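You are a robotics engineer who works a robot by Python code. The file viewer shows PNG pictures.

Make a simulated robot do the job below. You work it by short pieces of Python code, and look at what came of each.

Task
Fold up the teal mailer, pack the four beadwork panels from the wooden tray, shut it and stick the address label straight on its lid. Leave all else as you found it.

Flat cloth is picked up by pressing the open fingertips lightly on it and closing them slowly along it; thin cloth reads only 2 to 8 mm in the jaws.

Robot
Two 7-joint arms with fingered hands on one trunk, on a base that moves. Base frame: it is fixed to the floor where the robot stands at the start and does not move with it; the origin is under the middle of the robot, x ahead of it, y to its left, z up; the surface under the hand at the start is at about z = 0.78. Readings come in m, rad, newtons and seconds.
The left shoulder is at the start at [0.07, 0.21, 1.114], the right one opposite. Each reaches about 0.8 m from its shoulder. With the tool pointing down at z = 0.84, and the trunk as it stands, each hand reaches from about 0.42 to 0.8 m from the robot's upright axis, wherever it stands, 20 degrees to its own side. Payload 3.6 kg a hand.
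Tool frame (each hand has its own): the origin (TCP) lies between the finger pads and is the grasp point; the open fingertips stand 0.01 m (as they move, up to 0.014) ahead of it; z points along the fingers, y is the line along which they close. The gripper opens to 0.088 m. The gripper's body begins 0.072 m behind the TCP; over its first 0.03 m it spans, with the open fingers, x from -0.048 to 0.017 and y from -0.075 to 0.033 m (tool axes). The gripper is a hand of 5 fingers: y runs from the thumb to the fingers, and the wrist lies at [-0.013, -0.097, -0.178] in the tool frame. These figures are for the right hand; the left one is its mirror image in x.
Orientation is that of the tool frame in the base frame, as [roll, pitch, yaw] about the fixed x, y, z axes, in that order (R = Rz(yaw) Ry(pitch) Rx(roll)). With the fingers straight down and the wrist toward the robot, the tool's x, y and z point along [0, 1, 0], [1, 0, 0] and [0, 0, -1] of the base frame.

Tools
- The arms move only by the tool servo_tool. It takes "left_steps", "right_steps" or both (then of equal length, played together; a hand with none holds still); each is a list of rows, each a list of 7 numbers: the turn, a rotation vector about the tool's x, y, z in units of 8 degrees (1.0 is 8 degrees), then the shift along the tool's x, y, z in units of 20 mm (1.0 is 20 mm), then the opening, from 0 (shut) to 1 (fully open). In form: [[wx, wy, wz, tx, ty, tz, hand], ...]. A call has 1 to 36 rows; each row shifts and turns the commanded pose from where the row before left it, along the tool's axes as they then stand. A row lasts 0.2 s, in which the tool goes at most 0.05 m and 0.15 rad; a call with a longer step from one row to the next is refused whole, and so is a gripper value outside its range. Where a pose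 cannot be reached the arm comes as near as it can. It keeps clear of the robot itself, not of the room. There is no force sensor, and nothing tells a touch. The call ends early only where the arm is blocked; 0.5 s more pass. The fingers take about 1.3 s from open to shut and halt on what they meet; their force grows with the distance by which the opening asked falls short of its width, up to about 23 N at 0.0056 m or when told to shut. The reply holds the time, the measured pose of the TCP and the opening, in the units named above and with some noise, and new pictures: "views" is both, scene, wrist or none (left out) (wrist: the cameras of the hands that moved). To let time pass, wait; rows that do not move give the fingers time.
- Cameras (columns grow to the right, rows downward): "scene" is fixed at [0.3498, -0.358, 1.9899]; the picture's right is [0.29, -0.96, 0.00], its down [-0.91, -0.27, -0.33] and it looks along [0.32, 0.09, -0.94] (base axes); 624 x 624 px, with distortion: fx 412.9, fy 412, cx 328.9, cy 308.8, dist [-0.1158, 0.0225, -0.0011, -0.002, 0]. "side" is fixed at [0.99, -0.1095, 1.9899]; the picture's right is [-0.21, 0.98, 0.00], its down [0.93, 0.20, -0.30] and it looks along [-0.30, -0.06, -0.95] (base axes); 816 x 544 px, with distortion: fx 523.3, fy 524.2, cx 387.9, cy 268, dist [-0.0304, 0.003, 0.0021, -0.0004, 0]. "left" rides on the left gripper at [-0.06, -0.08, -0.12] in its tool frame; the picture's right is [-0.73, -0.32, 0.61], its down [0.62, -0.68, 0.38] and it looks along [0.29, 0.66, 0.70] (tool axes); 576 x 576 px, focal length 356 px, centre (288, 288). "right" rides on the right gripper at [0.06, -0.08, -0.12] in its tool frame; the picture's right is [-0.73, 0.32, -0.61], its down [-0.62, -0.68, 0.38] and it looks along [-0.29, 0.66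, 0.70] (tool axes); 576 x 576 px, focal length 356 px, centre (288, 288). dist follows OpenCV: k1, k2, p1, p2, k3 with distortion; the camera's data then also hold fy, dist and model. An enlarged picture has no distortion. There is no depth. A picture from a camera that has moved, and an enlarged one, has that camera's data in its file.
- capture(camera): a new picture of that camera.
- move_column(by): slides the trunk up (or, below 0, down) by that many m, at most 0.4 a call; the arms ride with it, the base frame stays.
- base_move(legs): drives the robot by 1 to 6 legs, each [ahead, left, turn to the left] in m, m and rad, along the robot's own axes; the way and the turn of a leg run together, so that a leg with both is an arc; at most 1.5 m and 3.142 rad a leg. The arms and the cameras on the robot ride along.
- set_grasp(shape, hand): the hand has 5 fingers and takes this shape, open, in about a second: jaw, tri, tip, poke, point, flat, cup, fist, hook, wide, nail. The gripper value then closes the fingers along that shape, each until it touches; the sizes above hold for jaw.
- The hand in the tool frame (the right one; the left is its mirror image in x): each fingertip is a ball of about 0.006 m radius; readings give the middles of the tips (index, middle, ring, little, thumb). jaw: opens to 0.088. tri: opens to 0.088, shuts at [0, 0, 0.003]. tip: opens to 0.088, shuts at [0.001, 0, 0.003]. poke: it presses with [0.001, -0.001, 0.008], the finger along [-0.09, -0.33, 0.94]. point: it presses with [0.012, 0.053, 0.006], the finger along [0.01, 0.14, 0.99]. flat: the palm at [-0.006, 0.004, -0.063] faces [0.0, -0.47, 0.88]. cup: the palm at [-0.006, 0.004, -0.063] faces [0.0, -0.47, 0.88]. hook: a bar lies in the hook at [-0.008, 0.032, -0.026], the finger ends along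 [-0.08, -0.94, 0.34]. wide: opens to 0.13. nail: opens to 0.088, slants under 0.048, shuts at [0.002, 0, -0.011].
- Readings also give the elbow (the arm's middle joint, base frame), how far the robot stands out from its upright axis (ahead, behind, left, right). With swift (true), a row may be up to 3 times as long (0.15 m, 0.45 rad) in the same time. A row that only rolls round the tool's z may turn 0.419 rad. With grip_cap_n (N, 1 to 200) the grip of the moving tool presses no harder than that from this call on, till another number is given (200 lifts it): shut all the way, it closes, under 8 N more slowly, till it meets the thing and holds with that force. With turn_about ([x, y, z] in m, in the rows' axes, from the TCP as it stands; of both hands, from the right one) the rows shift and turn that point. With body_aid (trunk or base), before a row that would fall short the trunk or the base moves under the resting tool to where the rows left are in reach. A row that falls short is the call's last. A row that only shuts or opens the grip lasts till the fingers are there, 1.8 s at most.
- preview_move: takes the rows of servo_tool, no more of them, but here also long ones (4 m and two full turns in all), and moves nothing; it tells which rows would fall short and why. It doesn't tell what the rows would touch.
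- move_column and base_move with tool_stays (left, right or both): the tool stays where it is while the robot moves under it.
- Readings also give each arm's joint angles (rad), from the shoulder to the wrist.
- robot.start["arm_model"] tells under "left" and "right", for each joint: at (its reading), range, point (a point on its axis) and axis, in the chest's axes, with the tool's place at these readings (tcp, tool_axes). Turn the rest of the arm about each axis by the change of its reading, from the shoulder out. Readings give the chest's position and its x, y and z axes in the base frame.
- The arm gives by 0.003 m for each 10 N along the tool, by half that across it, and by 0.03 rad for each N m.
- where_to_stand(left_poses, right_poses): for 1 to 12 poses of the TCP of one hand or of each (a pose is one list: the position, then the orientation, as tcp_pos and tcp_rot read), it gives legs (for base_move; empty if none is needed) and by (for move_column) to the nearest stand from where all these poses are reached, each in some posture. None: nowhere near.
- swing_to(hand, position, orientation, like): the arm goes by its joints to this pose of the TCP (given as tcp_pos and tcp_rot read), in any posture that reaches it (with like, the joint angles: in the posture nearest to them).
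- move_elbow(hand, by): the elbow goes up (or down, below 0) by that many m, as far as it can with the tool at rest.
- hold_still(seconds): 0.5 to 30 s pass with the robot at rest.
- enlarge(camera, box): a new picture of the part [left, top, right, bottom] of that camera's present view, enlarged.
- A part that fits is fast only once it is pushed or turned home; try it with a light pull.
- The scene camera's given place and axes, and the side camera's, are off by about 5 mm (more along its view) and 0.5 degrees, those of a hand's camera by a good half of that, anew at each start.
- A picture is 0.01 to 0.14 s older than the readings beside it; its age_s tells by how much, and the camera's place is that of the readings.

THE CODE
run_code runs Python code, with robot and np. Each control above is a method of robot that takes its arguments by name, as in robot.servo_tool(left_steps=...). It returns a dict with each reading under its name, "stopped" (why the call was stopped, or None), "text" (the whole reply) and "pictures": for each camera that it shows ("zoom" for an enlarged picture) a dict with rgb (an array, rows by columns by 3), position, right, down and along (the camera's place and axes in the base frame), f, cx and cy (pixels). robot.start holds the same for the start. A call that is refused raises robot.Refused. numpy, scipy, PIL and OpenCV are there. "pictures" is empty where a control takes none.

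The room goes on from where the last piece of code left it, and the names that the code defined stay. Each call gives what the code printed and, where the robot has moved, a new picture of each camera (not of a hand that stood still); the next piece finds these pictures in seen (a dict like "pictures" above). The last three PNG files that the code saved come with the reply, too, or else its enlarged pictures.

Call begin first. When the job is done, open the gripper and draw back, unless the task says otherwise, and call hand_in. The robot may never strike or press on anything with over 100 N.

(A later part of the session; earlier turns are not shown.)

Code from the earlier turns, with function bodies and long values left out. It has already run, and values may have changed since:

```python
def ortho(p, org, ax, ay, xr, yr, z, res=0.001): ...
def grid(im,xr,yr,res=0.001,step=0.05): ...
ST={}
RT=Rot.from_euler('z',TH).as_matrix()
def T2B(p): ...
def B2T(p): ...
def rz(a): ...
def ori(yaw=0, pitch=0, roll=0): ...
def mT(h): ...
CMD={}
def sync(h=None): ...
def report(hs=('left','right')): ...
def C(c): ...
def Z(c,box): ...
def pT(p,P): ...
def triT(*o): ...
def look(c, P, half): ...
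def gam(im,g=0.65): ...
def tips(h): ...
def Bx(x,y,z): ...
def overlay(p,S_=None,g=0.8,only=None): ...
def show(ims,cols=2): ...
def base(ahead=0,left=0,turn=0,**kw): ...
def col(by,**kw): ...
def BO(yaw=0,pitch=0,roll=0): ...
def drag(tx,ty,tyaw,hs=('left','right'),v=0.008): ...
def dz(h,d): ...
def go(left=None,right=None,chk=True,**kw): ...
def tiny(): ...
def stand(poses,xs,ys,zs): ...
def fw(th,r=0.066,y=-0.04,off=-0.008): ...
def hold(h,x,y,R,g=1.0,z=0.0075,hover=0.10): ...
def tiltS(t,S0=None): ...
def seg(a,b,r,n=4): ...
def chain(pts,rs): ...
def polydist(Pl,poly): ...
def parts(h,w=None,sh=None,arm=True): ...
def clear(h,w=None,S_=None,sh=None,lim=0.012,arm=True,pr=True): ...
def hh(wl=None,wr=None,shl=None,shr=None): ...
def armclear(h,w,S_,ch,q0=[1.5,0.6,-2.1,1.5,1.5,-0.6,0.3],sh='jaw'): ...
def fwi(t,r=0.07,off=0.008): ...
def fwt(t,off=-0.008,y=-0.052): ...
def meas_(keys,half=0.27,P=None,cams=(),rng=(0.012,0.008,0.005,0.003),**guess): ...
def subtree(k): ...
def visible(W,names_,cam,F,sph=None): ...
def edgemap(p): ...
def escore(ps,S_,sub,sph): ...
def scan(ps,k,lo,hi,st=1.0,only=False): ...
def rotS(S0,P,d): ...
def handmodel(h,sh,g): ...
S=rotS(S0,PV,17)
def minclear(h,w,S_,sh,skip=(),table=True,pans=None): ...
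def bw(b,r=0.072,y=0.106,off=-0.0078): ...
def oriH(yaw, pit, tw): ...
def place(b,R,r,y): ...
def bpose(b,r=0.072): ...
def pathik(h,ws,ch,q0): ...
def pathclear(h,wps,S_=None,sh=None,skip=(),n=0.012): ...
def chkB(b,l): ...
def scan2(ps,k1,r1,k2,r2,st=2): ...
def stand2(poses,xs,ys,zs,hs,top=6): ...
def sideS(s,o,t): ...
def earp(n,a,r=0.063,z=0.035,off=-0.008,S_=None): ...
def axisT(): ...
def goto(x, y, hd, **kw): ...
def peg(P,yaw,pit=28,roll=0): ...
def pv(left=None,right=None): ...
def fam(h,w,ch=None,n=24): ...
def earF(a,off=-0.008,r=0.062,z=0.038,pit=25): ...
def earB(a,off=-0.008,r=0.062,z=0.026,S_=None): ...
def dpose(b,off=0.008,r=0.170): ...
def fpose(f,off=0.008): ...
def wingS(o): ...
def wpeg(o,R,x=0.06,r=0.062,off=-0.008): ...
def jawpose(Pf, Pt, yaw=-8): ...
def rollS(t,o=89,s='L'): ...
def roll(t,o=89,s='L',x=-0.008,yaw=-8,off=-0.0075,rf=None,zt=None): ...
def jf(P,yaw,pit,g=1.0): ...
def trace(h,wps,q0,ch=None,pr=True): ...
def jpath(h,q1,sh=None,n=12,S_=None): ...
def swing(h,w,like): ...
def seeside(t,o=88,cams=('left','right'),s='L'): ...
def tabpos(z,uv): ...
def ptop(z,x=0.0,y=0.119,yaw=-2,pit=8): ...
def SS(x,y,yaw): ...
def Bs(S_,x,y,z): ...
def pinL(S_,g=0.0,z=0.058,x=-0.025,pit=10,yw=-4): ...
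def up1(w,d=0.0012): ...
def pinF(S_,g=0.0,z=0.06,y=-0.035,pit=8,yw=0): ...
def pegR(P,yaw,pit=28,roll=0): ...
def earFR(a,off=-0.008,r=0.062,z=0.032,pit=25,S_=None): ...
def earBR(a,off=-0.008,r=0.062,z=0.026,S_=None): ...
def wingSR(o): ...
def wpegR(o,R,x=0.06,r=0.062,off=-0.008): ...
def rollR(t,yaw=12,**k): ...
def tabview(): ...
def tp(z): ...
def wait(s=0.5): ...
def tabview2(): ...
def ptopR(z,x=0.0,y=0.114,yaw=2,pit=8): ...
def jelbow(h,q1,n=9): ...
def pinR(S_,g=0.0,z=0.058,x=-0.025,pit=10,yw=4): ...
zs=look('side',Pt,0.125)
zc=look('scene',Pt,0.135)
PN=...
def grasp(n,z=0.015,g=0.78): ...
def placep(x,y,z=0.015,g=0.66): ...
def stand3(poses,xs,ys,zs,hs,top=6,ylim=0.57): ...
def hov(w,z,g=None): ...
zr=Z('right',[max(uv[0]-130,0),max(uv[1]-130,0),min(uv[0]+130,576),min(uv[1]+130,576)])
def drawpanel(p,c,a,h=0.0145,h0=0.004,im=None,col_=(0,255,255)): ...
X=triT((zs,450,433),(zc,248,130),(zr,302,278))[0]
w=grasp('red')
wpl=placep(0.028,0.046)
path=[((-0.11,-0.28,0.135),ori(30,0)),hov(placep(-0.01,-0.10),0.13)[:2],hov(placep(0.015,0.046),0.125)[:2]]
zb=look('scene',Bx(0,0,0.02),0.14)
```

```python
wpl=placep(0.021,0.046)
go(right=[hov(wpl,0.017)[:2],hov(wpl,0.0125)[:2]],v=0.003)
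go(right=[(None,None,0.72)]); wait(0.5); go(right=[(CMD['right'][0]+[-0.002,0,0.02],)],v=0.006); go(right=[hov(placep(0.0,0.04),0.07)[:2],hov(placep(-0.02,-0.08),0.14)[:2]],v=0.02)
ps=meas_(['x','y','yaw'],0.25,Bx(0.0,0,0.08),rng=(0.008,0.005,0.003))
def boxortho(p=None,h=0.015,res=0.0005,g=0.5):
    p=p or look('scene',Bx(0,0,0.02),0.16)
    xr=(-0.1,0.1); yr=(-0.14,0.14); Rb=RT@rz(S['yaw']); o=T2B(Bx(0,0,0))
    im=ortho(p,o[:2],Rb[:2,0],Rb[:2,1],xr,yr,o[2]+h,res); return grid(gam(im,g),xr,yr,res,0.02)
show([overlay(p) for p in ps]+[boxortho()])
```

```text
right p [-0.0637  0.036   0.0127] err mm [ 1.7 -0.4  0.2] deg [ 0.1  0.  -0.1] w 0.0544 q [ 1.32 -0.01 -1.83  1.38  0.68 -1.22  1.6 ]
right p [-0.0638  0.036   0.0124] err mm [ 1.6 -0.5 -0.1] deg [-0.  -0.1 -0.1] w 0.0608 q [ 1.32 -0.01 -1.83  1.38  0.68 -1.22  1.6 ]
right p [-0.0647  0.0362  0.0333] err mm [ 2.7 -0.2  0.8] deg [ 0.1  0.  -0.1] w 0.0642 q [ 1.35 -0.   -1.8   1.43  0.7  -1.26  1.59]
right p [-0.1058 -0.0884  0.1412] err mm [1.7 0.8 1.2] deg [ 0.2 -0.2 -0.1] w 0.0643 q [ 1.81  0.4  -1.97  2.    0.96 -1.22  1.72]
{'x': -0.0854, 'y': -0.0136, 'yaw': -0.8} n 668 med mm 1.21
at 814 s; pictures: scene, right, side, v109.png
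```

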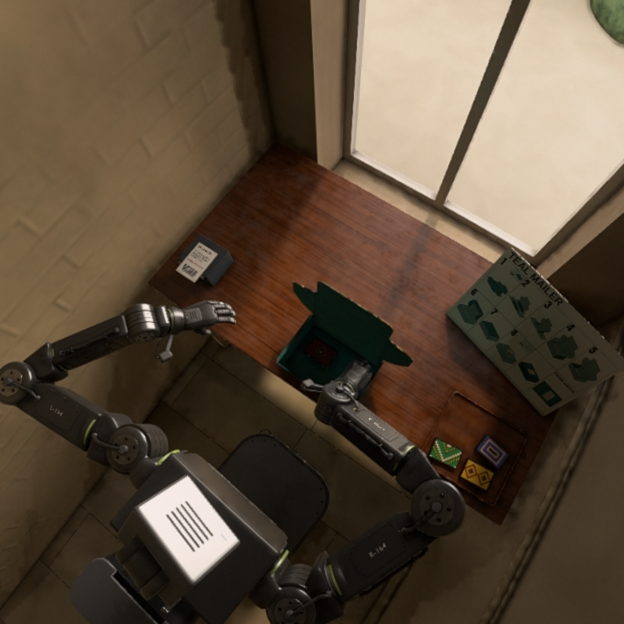

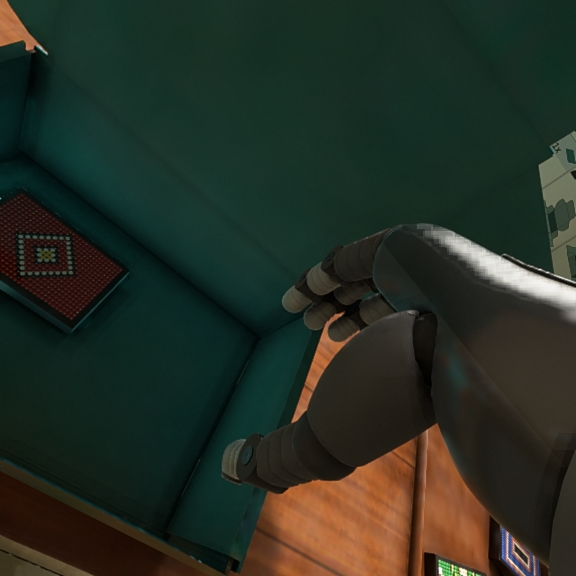

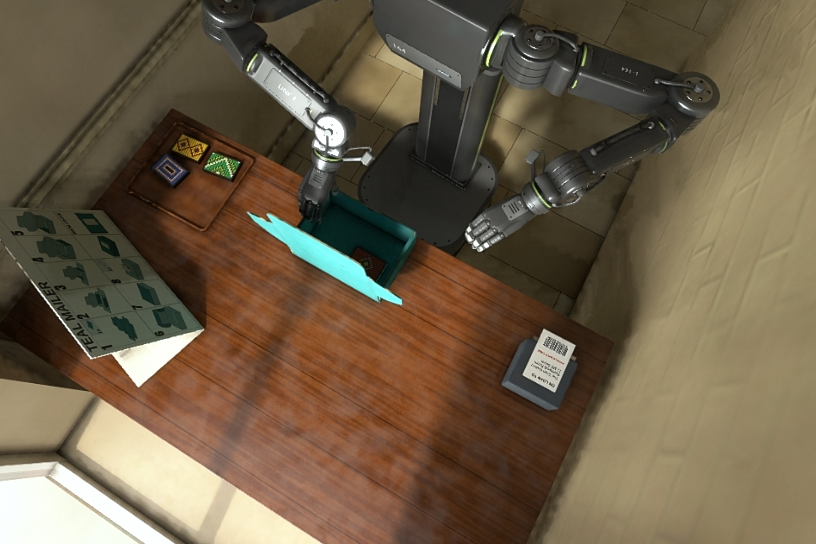

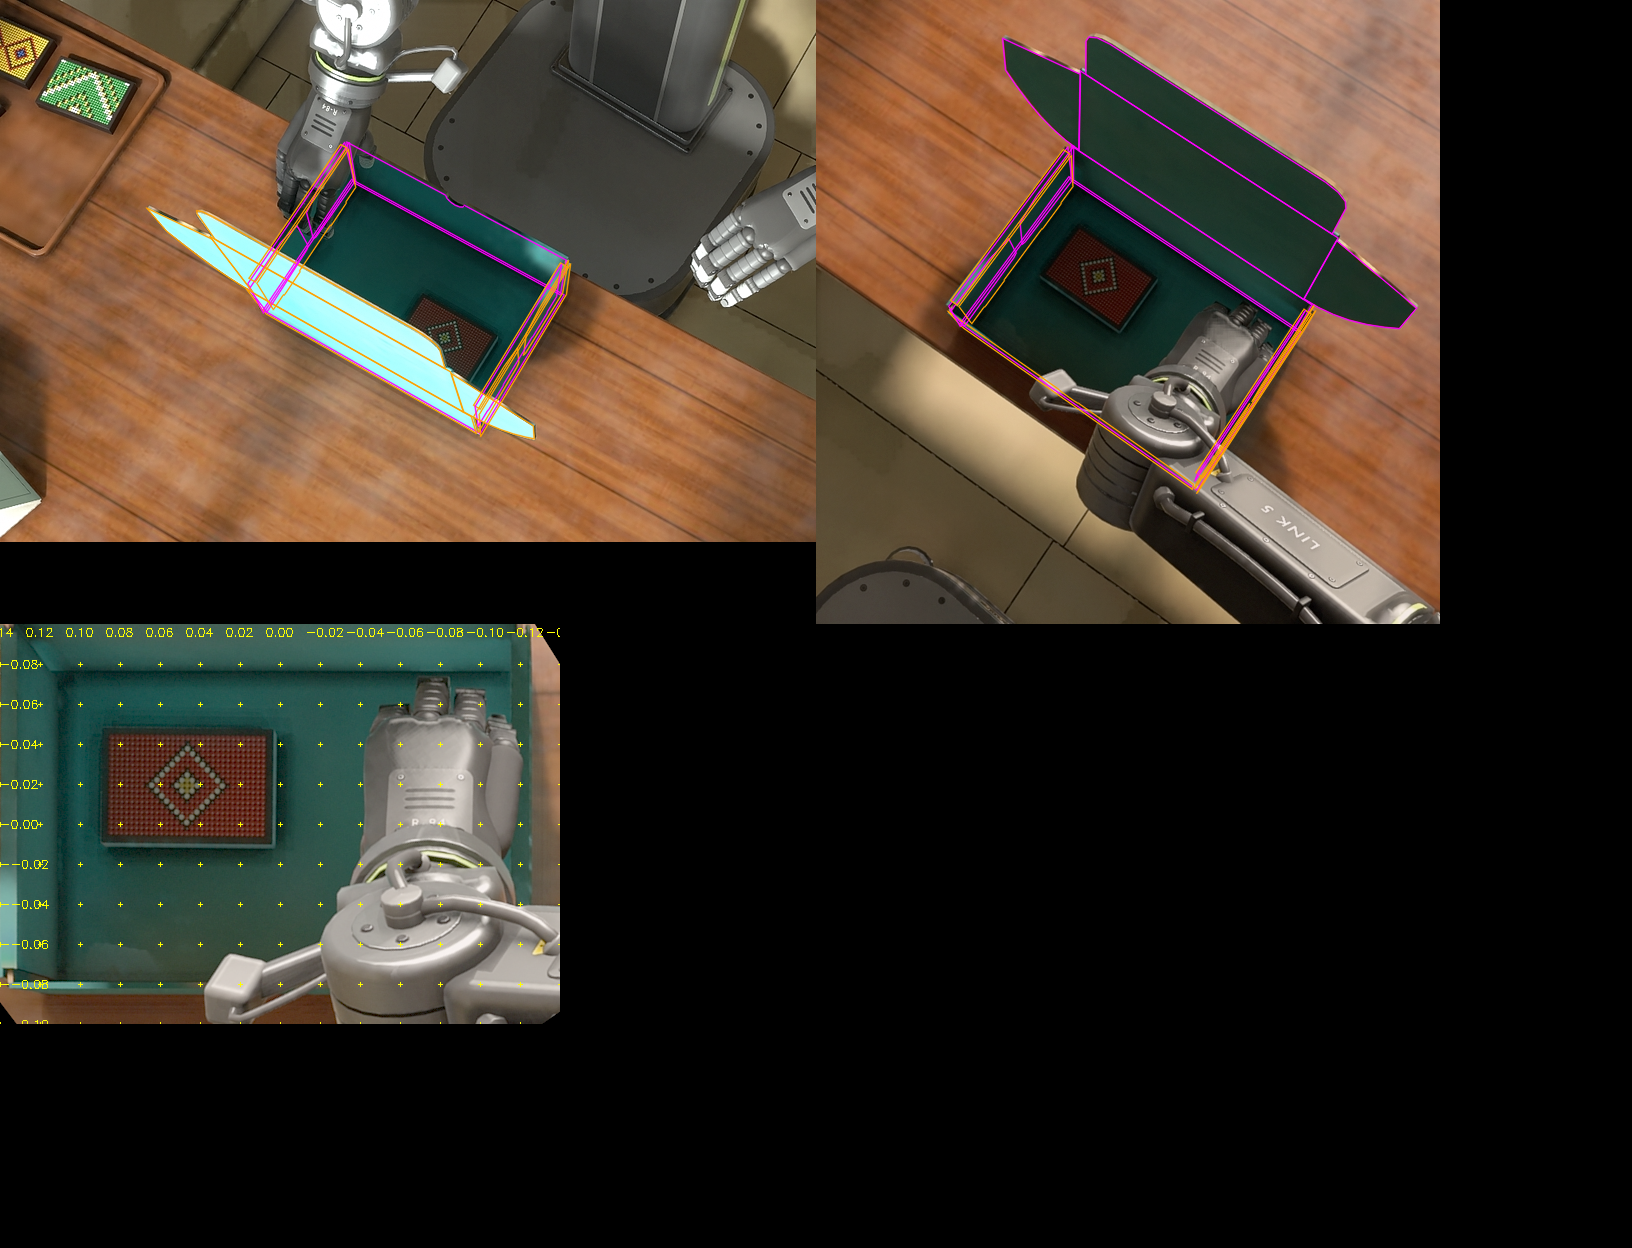

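```python
for n in ('green','blue','yellow'): PN[n]=(PN[n][0]+0.0003,PN[n][1]+0.0013,PN[n][2])
def approach(n,g=0.76,dx=0.0):
    w=grasp(n,g=g); w=(w[0]+w[1]@[0,dx,0],w[1],g)
    go(right=[((-0.11,-0.26,0.135),ori(20,0),g),hov(w,0.11),hov(w,0.045)],v=0.025); wait(0.5); print('elbow',B2T(ST['right_elbow']))
    sync('right'); go(right=[hov(w,0.045)],quiet=True)
    pr_=C('right'); uv=pT(pr_,np.array([PN[n][0],PN[n][1],0.017]))
    zr=Z('right',[max(uv[0]-150,0),max(uv[1]-150,0),min(uv[0]+150,576),min(uv[1]+150,576)])
    return w,drawpanel(zr,PN[n][:2],PN[n][2],0.017,0.005)
w,im=approach('green',dx=0.001); show([im])
```

```text
right p [-0.1123 -0.42    0.0459] err mm [ 0.5 -1.7  0.9] deg [-0.  -0.2 -0.2] w 0.0669 q [ 1.63  1.25 -2.11  1.82  1.   -0.53  0.71]
elbow [-0.4466 -0.5421  0.3591]
at 820 s; pictures: scene, right, side, v110.png
```

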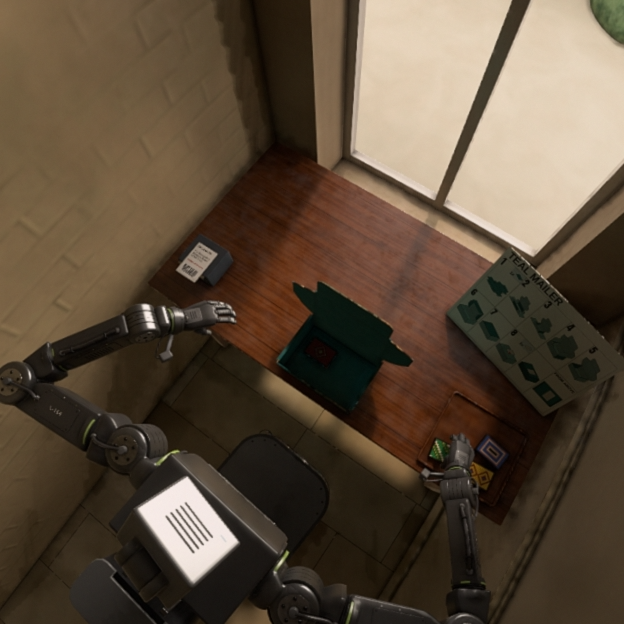

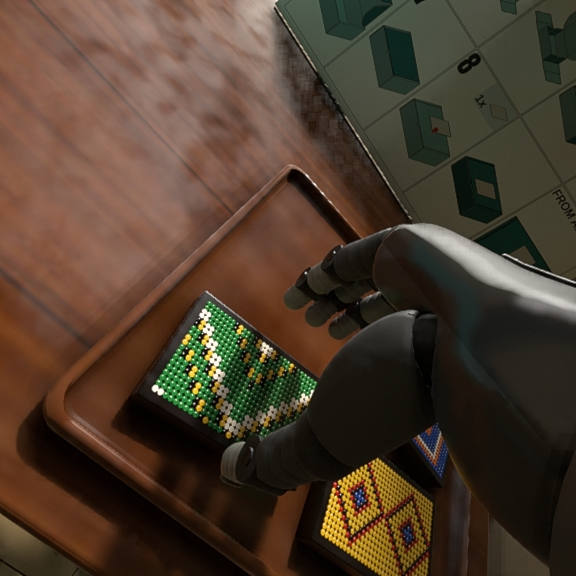

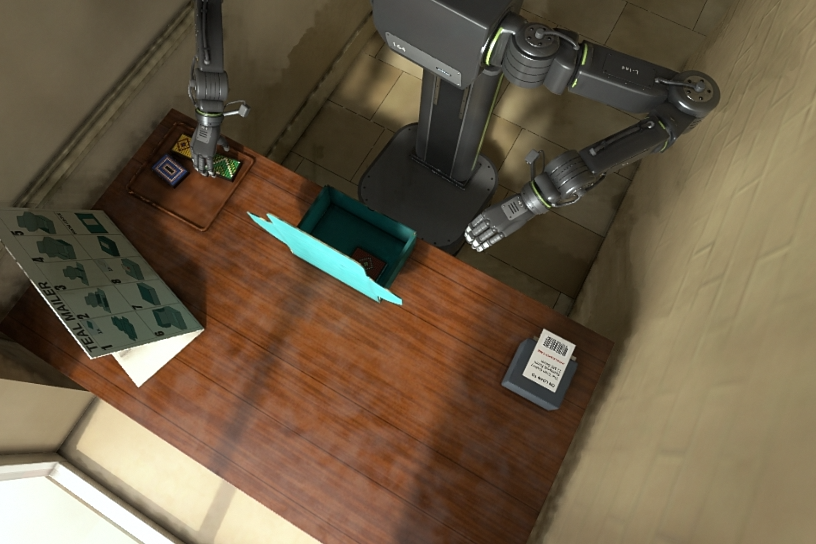

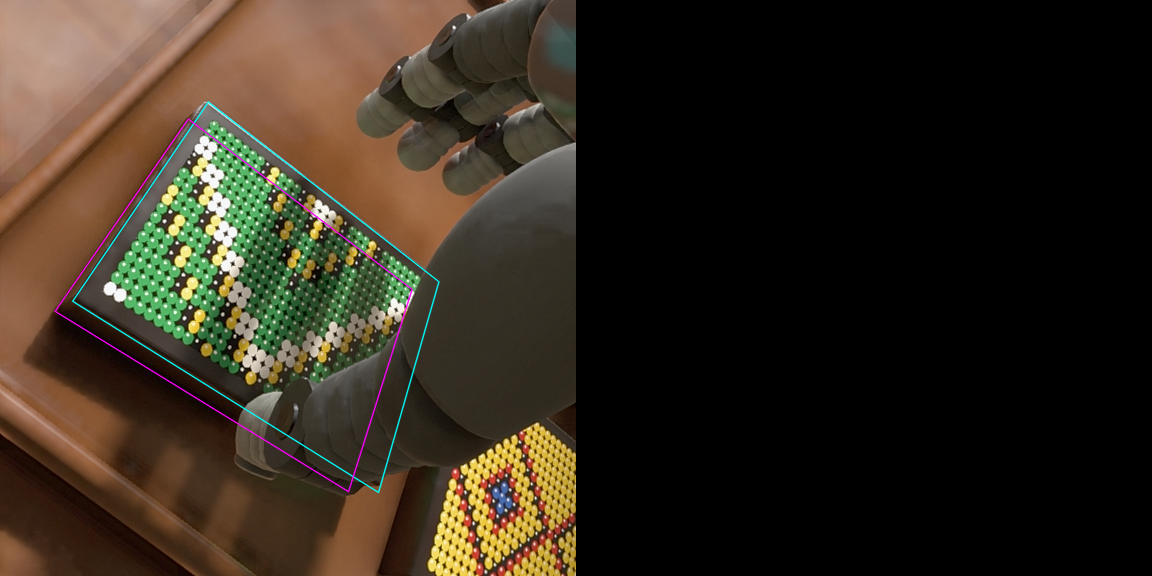

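```python
import inspect
print(S); print(PN); print(w); report()
```

```text
{'x': -0.08544212141310897, 'y': -0.013636236606636331, 'yaw': -0.8212520597028693, 'z': 0, 'rx': 0.0, 'ry': 0, 'F': 87.0, 'B': 86.0, 'lid': 0, 'tuck': 1.0273830385455034, 'eFL': 90, 'eBL': 90, 'oL': 90, 'bL': 90.0, 'iL': 90.0, 'dL': 0.0, 'eFR': 90, 'eBR': 90, 'oR': 90, 'bR': 90.0, 'iR': 90.0, 'dR': 0.0}
{'red': (np.float64(-0.012672878489467016), np.float64(-0.4293197054924282), 64), 'green': (-0.11330000000000001, -0.42229999999999995, 7.2), 'blue': (-0.0378, -0.5351, -8.8), 'yellow': (-0.116, -0.5254, 4.9)}
(array([-0.1128, -0.4182,  0.015 ]), array([[-0.1253,  0.9921,  0.    ],
       [ 0.9921,  0.1253,  0.    ],
       [ 0.    ,  0.    , -1.    ]]), 0.76)
left p [-0.1903  0.2488  0.2202] err mm [ 0.7  0.2 -0.9] deg [0. 0. 0.] w 0.0631 q [ 1.66  1.94 -1.64  2.43  1.59 -0.69 -0.04]
right p [-0.1122 -0.4186  0.0446] err mm [ 0.6 -0.4 -0.4] deg [-0.  -0.2 -0.3] w 0.0669 q [ 1.62  1.25 -2.11  1.82  0.99 -0.53  0.72]
at 820 s; pictures: none, as the robot has not moved
```

```python
go(right=[hov(w,0.0146)],v=0.012); wait(0.5); report(['right'])
go(right=[(None,None,0.0)],grip_cap_n=10); wait(0.8); report(['right'])
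go(right=[dz('right',0.02)],v=0.008); go(right=[dz('right',0.09)],v=0.02); report(['right'])
show([C('right'),look('side',CMD['right'][0],0.15)])
```

```text
right p [-0.1127 -0.4177  0.0138] err mm [ 0.1  0.5 -0.8] deg [-0.  -0.2 -0.2] w 0.0667 q [ 1.53  1.21 -2.09  1.77  0.89 -0.47  0.8 ]
right p [-0.113  -0.4175  0.0137] err mm [-0.1  0.7 -0.9] deg [-0.1 -0.3 -0.2] w 0.0671 q [ 1.53  1.21 -2.09  1.77  0.89 -0.47  0.8 ]
right p [-0.1129 -0.4175  0.014 ] err mm [-0.   0.7 -0.6] deg [-0.1 -0.3 -0.2] w 0.0545 q [ 1.53  1.21 -2.09  1.77  0.89 -0.47  0.8 ]
right p [-0.1127 -0.4174  0.0139] err mm [ 0.1  0.8 -0.7] deg [-0.1 -0.3 -0.2] w 0.054 q [ 1.53  1.21 -2.09  1.77  0.89 -0.47  0.8 ]
right p [-0.1127 -0.4186  0.0356] err mm [ 0.1 -0.4  1. ] deg [-0.  -0.2 -0.2] w 0.054 q [ 1.58  1.24 -2.09  1.81  0.96 -0.52  0.74]
right p [-0.1134 -0.419   0.1249] err mm [-0.6 -0.8  0.3] deg [-0.1 -0.3 -0.2] w 0.0545 q [ 1.76  1.33 -2.01  1.92  1.19 -0.73  0.55]
right p [-0.1134 -0.419   0.1249] err mm [-0.6 -0.8  0.3] deg [-0.1 -0.3 -0.2] w 0.0545 q [ 1.76  1.33 -2.01  1.92  1.19 -0.73  0.55]
at 826 s; pictures: scene, right, side, v111.png
```

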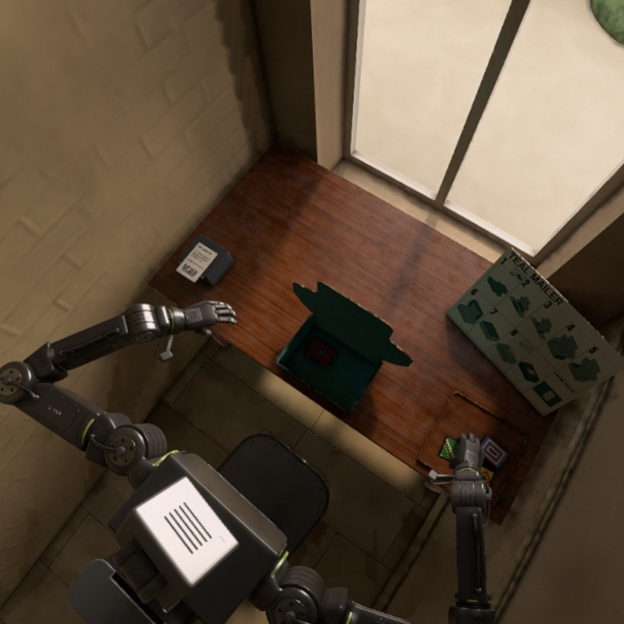

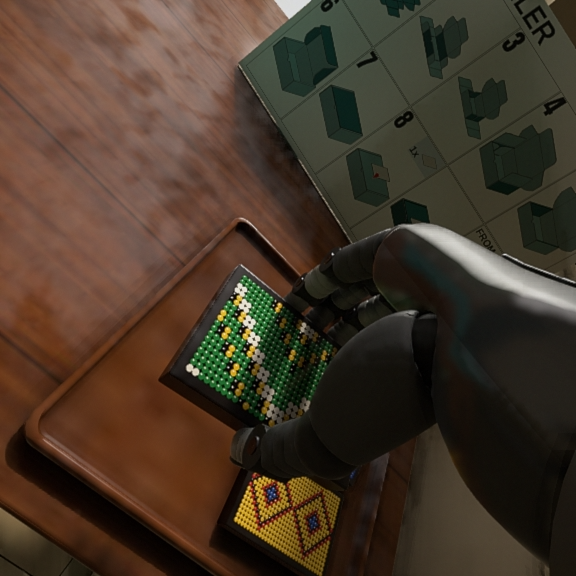

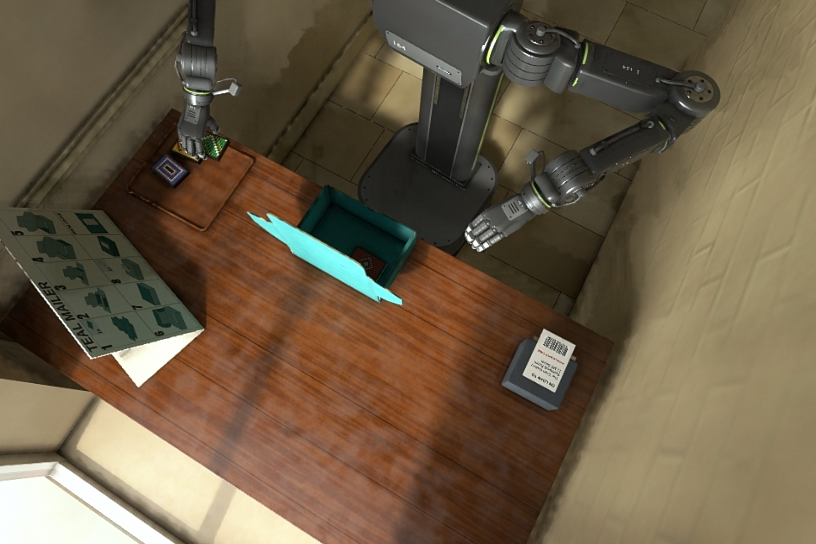

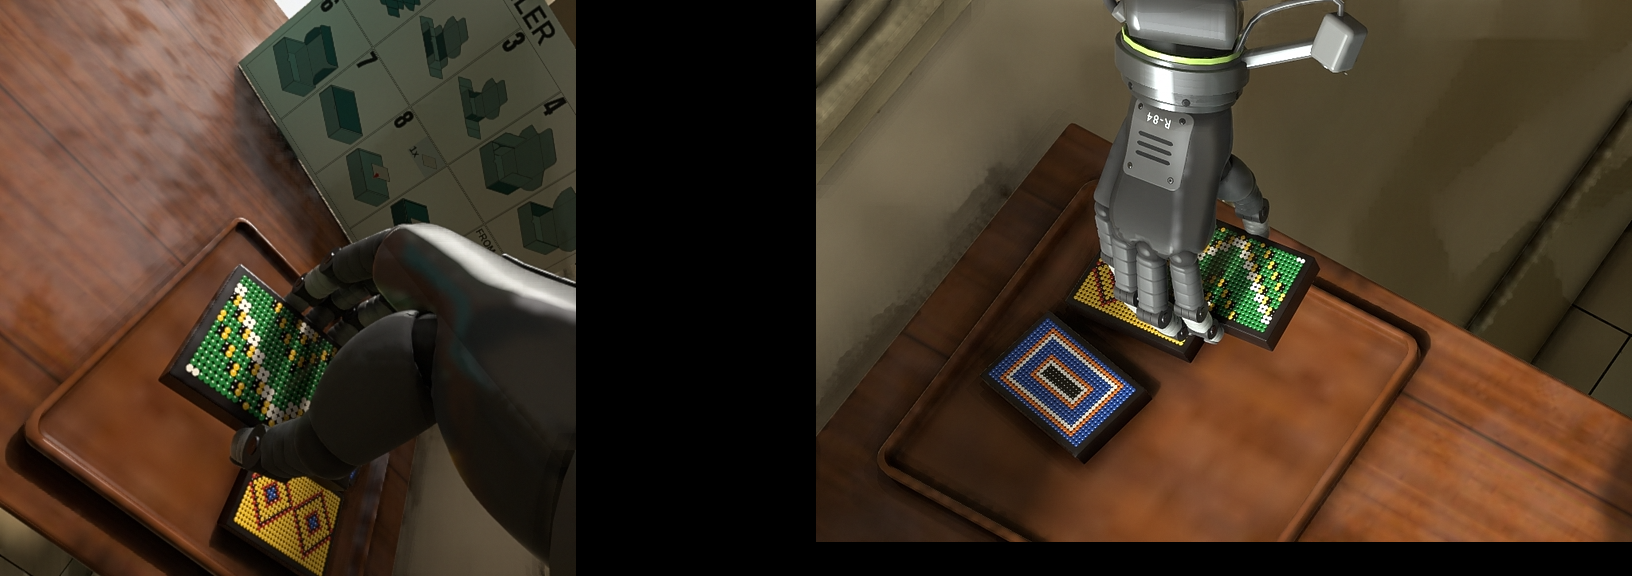

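```python
wp=placep(0.019,-0.046,g=0.0)
go(right=[((-0.11,-0.28,0.135),ori(30,0)),hov(placep(-0.01,-0.10),0.13)[:2],hov(wp,0.125)[:2]],v=0.025); wait(0.5); sync('right'); go(right=[hov(wp,0.125)[:2]],quiet=True)
report(['right'])
print(pathclear('right',[hov(wp,0.125,0.62),hov(wp,0.0125,0.62)]) if 0 else '')
for z in (0.1,0.07,0.04,0.0125): print(z,clear('right',hov(wp,z,0.72),S,'jaw',0.02))
show([C('right'),look('scene',Bx(0,0,0.05),0.16)])
```

```text
right p [-0.0666 -0.0542  0.1246] err mm [ 0.5  1.8 -0.4] deg [-0.1 -0.   0.3] w 0.0527 q [ 1.69  0.27 -1.92  1.77  0.93 -1.19  1.64]
right p [-0.0666 -0.0564  0.1244] err mm [ 0.4 -0.5 -0.6] deg [ 0.2 -0.2  0.3] w 0.0527 q [ 1.69  0.28 -1.92  1.78  0.92 -1.19  1.64]

right f0/lid:19 f1/lid:19 f2/lid:19 f3/lid:19
0.1 [(19, 'f0', 'lid'), (19, 'f1', 'lid'), (19, 'f2', 'lid'), (19, 'f3', 'lid')]
right f0/B:17 f0/lid:17 f1/B:17 f1/lid:17 f2/lid:17 f3/lid:17 f2/B:18 f3/B:19
0.07 [(17, 'f0', 'B'), (17, 'f0', 'lid'), (17, 'f1', 'B'), (17, 'f1', 'lid'), (17, 'f2', 'lid'), (17, 'f3', 'lid'), (18, 'f2', 'B'), (19, 'f3', 'B')]
right f0/B:15 f1/B:15 f2/B:15 f3/B:15 f3/lid:16 f2/lid:18 f0/lid:19 f1/lid:19
0.04 [(15, 'f0', 'B'), (15, 'f1', 'B'), (15, 'f2', 'B'), (15, 'f3', 'B'), (16, 'f3', 'lid'), (18, 'f2', 'lid'), (19, 'f0', 'lid'), (19, 'f1', 'lid')]
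right f0/base:0 f1/base:0 th/base:1 f0/table:3 f1/table:3 f2/base:3 th/table:4 f0/B:13 f1/B:13 f2/B:13 f3/B:13 f3/base:14
0.0125 [(0, 'f0', 'base'), (0, 'f1', 'base'), (1, 'th', 'base'), (3, 'f0', 'table'), (3, 'f1', 'table'), (3, 'f2', 'base'), (4, 'th', 'table'), (13, 'f0', 'B'), (13, 'f1', 'B'), (13, 'f2', 'B'), (13, 'f3', 'B'), (14, 'f3', 'base')]
at 831 s; pictures: scene, right, side, v112.png
```

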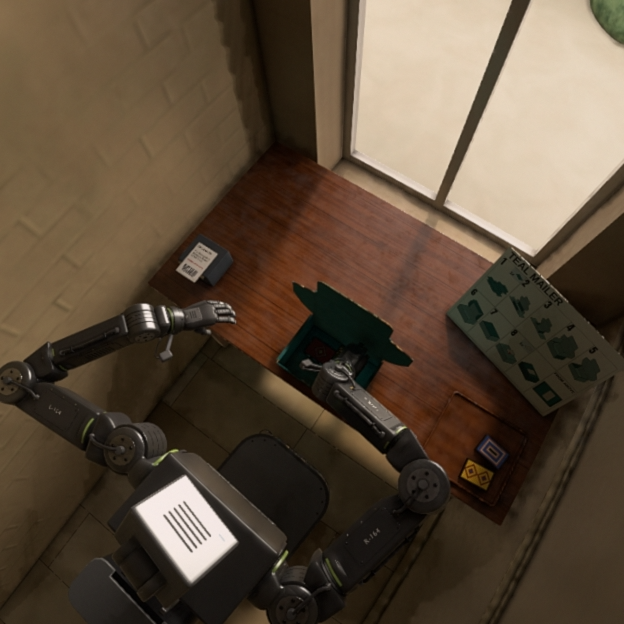

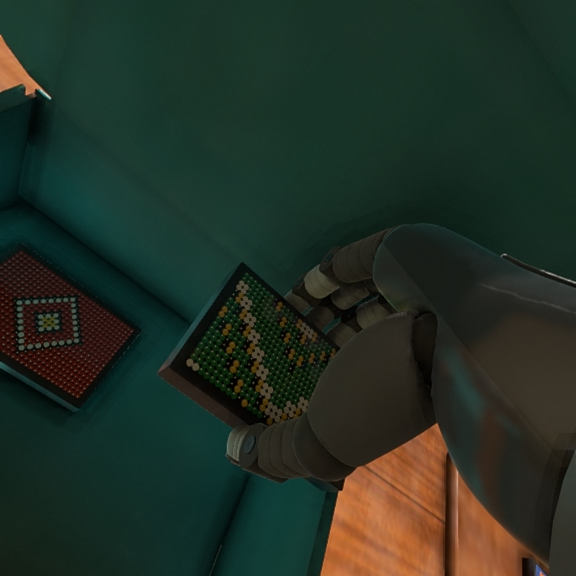

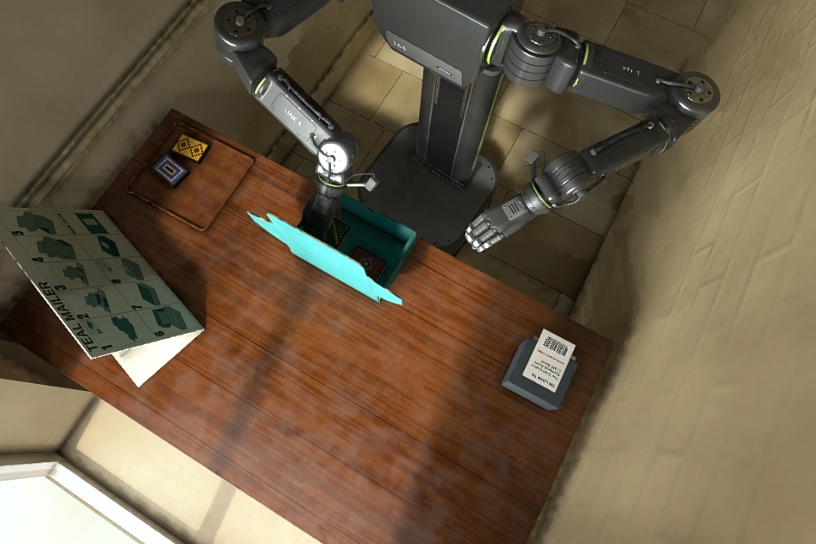

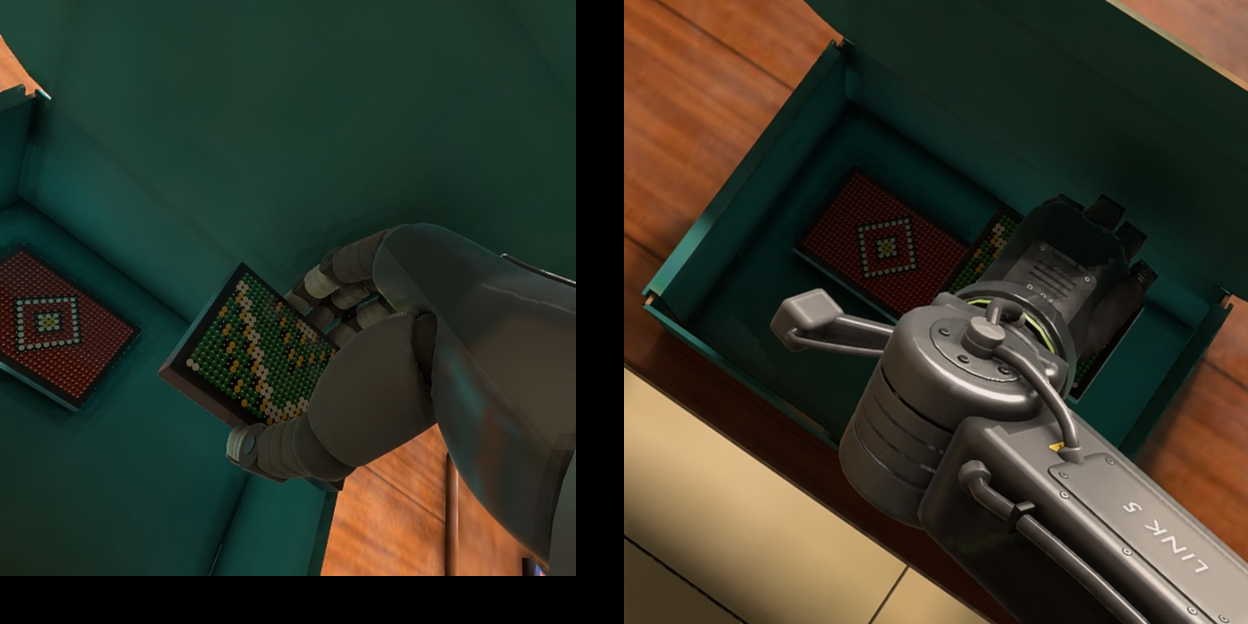

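```python
wp=placep(0.019,-0.050,g=0.0)
go(right=[hov(wp,0.11)[:2],hov(wp,0.03)[:2]],v=0.02); report(['right'])
go(right=[hov(wp,0.0125)[:2]],v=0.008); wait(0.5); report(['right'])
go(right=[(None,None,0.72)]); wait(0.6)
go(right=[hov(wp,0.03,0.72)],v=0.008); go(right=[hov(wp,0.12,0.72)],v=0.025)
show([C('right'),boxortho()])
```

```text
right p [-0.0677 -0.0631  0.0303] err mm [-0.6 -3.2  0.3] deg [ 0.1 -0.2  0.3] w 0.0527 q [ 1.51  0.24 -2.02  1.67  0.72 -1.1   1.72]
right p [-0.0677 -0.0631  0.0303] err mm [-0.6 -3.2  0.3] deg [ 0.1 -0.2  0.3] w 0.0527 q [ 1.51  0.24 -2.02  1.67  0.72 -1.1   1.72]
right p [-0.0669 -0.0615  0.0136] err mm [ 0.2 -1.6  1.1] deg [ 0.2 -0.5  0.3] w 0.0531 q [ 1.48  0.23 -2.05  1.64  0.69 -1.08  1.74]
right p [-0.067  -0.0616  0.0136] err mm [ 0.1 -1.7  1.1] deg [ 0.2 -0.5  0.3] w 0.0531 q [ 1.48  0.23 -2.05  1.64  0.69 -1.08  1.74]
right p [-0.0673 -0.0618  0.0134] err mm [-0.2 -1.9  0.9] deg [ 0.1 -0.3  0.3] w 0.0637 q [ 1.48  0.23 -2.05  1.64  0.7  -1.08  1.74]
right p [-0.0663 -0.0626  0.0295] err mm [ 0.8 -2.7 -0.5] deg [ 0.1 -0.3  0.3] w 0.0647 q [ 1.51  0.24 -2.02  1.67  0.72 -1.1   1.73]
right p [-0.0688 -0.0614  0.1196] err mm [-1.7 -1.5 -0.4] deg [ 0.2 -0.3  0.3] w 0.0645 q [ 1.67  0.3  -1.92  1.78  0.9  -1.19  1.64]
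at 839 s; pictures: scene, right, side, v113.png
```

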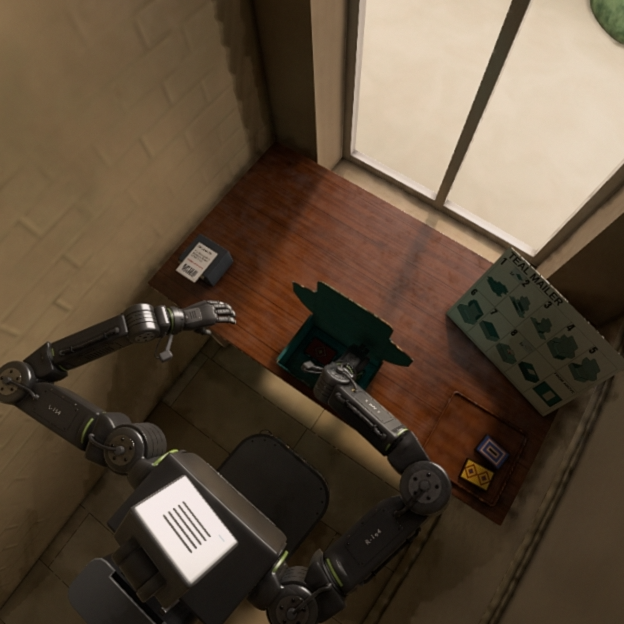

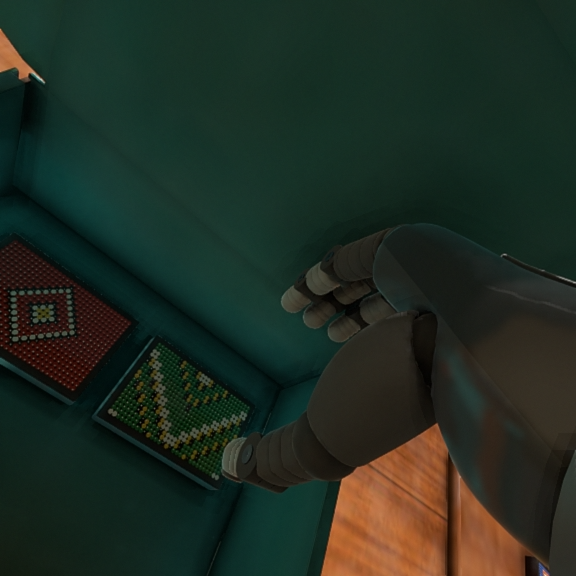

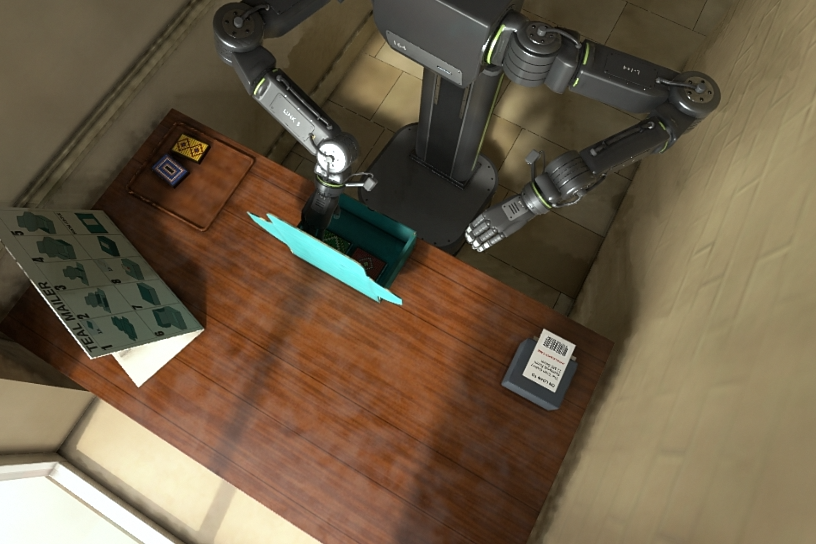

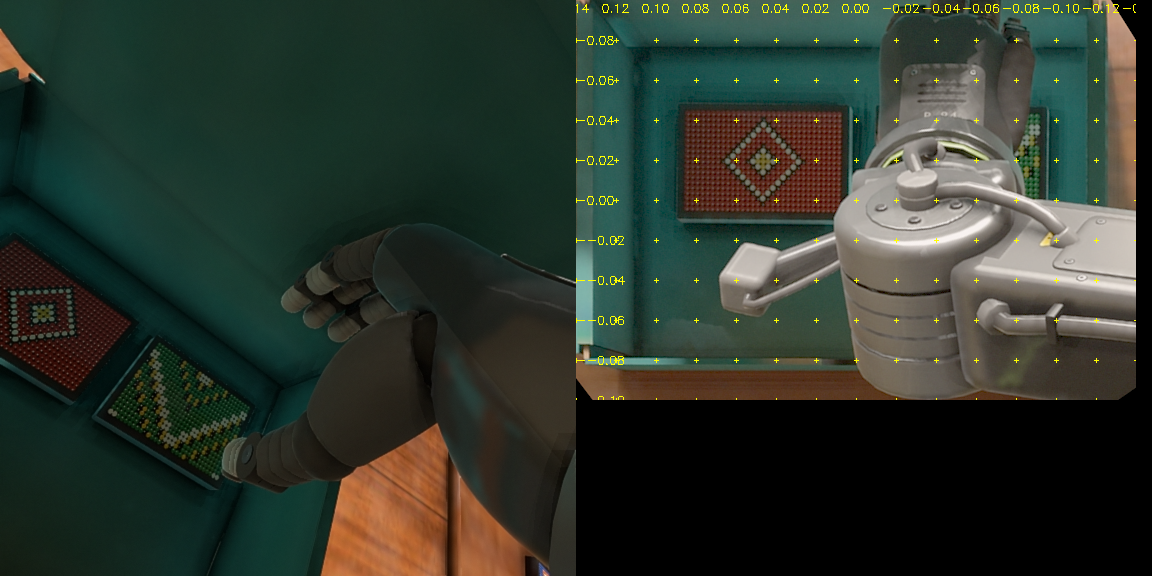

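```python
g=0.1
for x in (-0.036,0.0):
    for y in (-0.052,0.046):
        print(x,y); clear('right',placep(x,y,0.0145,g),S,'jaw',0.02)
print(tips('right') if 0 else '')
go(right=[placep(-0.02,-0.052,0.12,g)],v=0.02); wait(0.6)
print(ST['right_fingertips'] if 'right_fingertips' in ST else [k for k in ST if 'right' in k])
```

```text
-0.036 -0.052
right f0/base:2 f1/base:2 palm/F:3 th/base:3 f0/table:5 f1/table:5 f2/base:5 th/table:6 th/F:8 f3/base:16
-0.036 0.046
right f0/base:2 f1/base:2 palm/F:3 th/base:3 f0/table:5 f1/table:5 f2/base:5 th/table:6 th/F:8 f3/base:16
0.0 -0.052
right f0/base:2 f1/base:2 th/base:3 f0/table:5 f1/table:5 f2/base:5 th/table:6 f3/base:16
0.0 0.046
right f0/base:2 f1/base:2 th/base:3 f0/table:5 f1/table:5 f2/base:5 th/table:6 f3/base:16

right p [-0.1071 -0.0626  0.1201] err mm [-0.9 -1.2  0.1] deg [ 0.2 -0.4  0.3] w 0.0185 q [ 1.73  0.3  -1.99  1.94  0.88 -1.22  1.79]
[[0.0045, 0.0079, 0.003], [-0.0093, 0.0092, 0.003], [-0.0228, 0.0105, 0.0001], [-0.0357, 0.0133, -0.0097], [0.0007, -0.0083, 0.0012]]
at 840 s; pictures: scene, right, side
```

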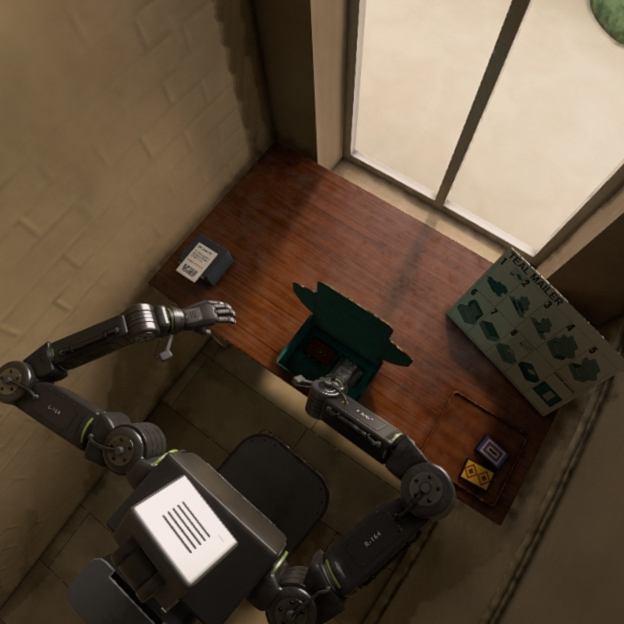

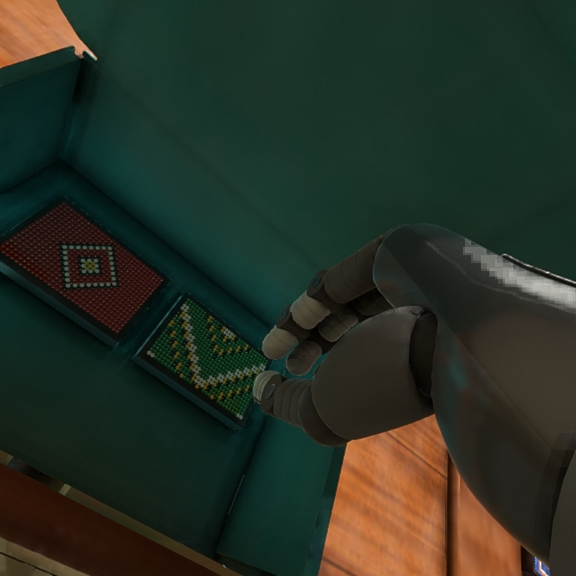

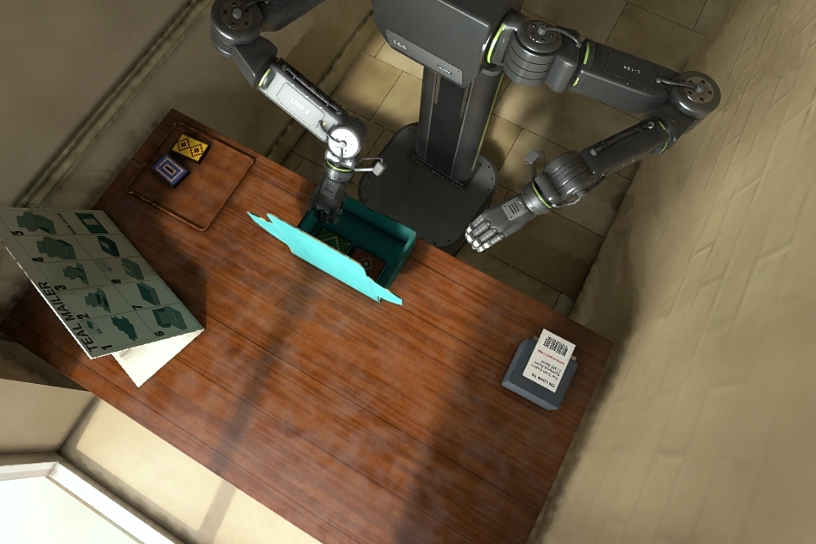

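```python
def pushp(x,y,z=0.0148,pit=-6,g=0.1):
    R=BO(0,pit); return (Bx(x,y,z)+R@[0.004,0,0],R,g)
clear('right',pushp(-0.030,-0.052),S,'jaw',0.02); clear('right',pushp(0.003,-0.052),S,'jaw',0.02)
go(right=[pushp(-0.022,-0.052,0.08),pushp(-0.029,-0.052,0.03)],v=0.02); sync('right'); go(right=[pushp(-0.029,-0.052,0.0148)],v=0.008); wait(0.5); report(['right'])
im1=C('right')
go(right=[pushp(0.002,-0.052)],v=0.006); wait(0.5); report(['right'])
im2=C('right')
go(right=[pushp(-0.008,-0.052,0.016),pushp(-0.012,-0.052,0.04),pushp(-0.02,0.046,0.04)],v=0.02); wait(0.5)
show([im1,im2,C('right'),boxortho()])
```

```text
right f0/base:1 f1/base:1 f0/table:4 f1/table:4 f2/base:4 th/base:4 f3/base:15 palm/F:16 th/F:19
right f0/base:1 f1/base:1 f0/table:4 f1/table:4 f2/base:4 th/base:4 f3/base:15
right p [-0.1154 -0.0645  0.0292] err mm [-0.3 -3.3 -0.8] deg [-0.1 -0.2  0.4] w 0.0096 q [ 1.58  0.26 -2.06  1.82  0.84 -1.13  1.78]
right p [-0.1155 -0.0609  0.0199] err mm [-0.4  0.3  5.1] deg [ 0.2 -0.4 -0.3] w 0.0095 q [ 1.55  0.25 -2.07  1.78  0.82 -1.12  1.78]
right p [-0.1158 -0.061   0.0204] err mm [-0.7  0.2  5.6] deg [ 0.  -0.5 -0.3] w 0.0081 q [ 1.55  0.25 -2.07  1.78  0.82 -1.13  1.79]
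right p [-0.0866 -0.0592  0.02  ] err mm [-2.4  2.4  5.2] deg [ 0.  -0.5 -0.3] w 0.0091 q [ 1.54  0.22 -2.06  1.66  0.87 -1.06  1.7 ]
right p [-0.0866 -0.0592  0.02  ] err mm [-2.4  2.4  5.2] deg [ 0.  -0.6 -0.3] w 0.0091 q [ 1.54  0.22 -2.06  1.66  0.87 -1.06  1.7 ]
right p [-0.1055  0.0376  0.0408] err mm [-0.8  0.9  0.8] deg [ 0.1  0.  -0.2] w 0.0094 q [ 1.53 -0.03 -1.96  1.54  0.96 -1.2   1.73]
at 848 s; pictures: scene, right, side, v114.png
```

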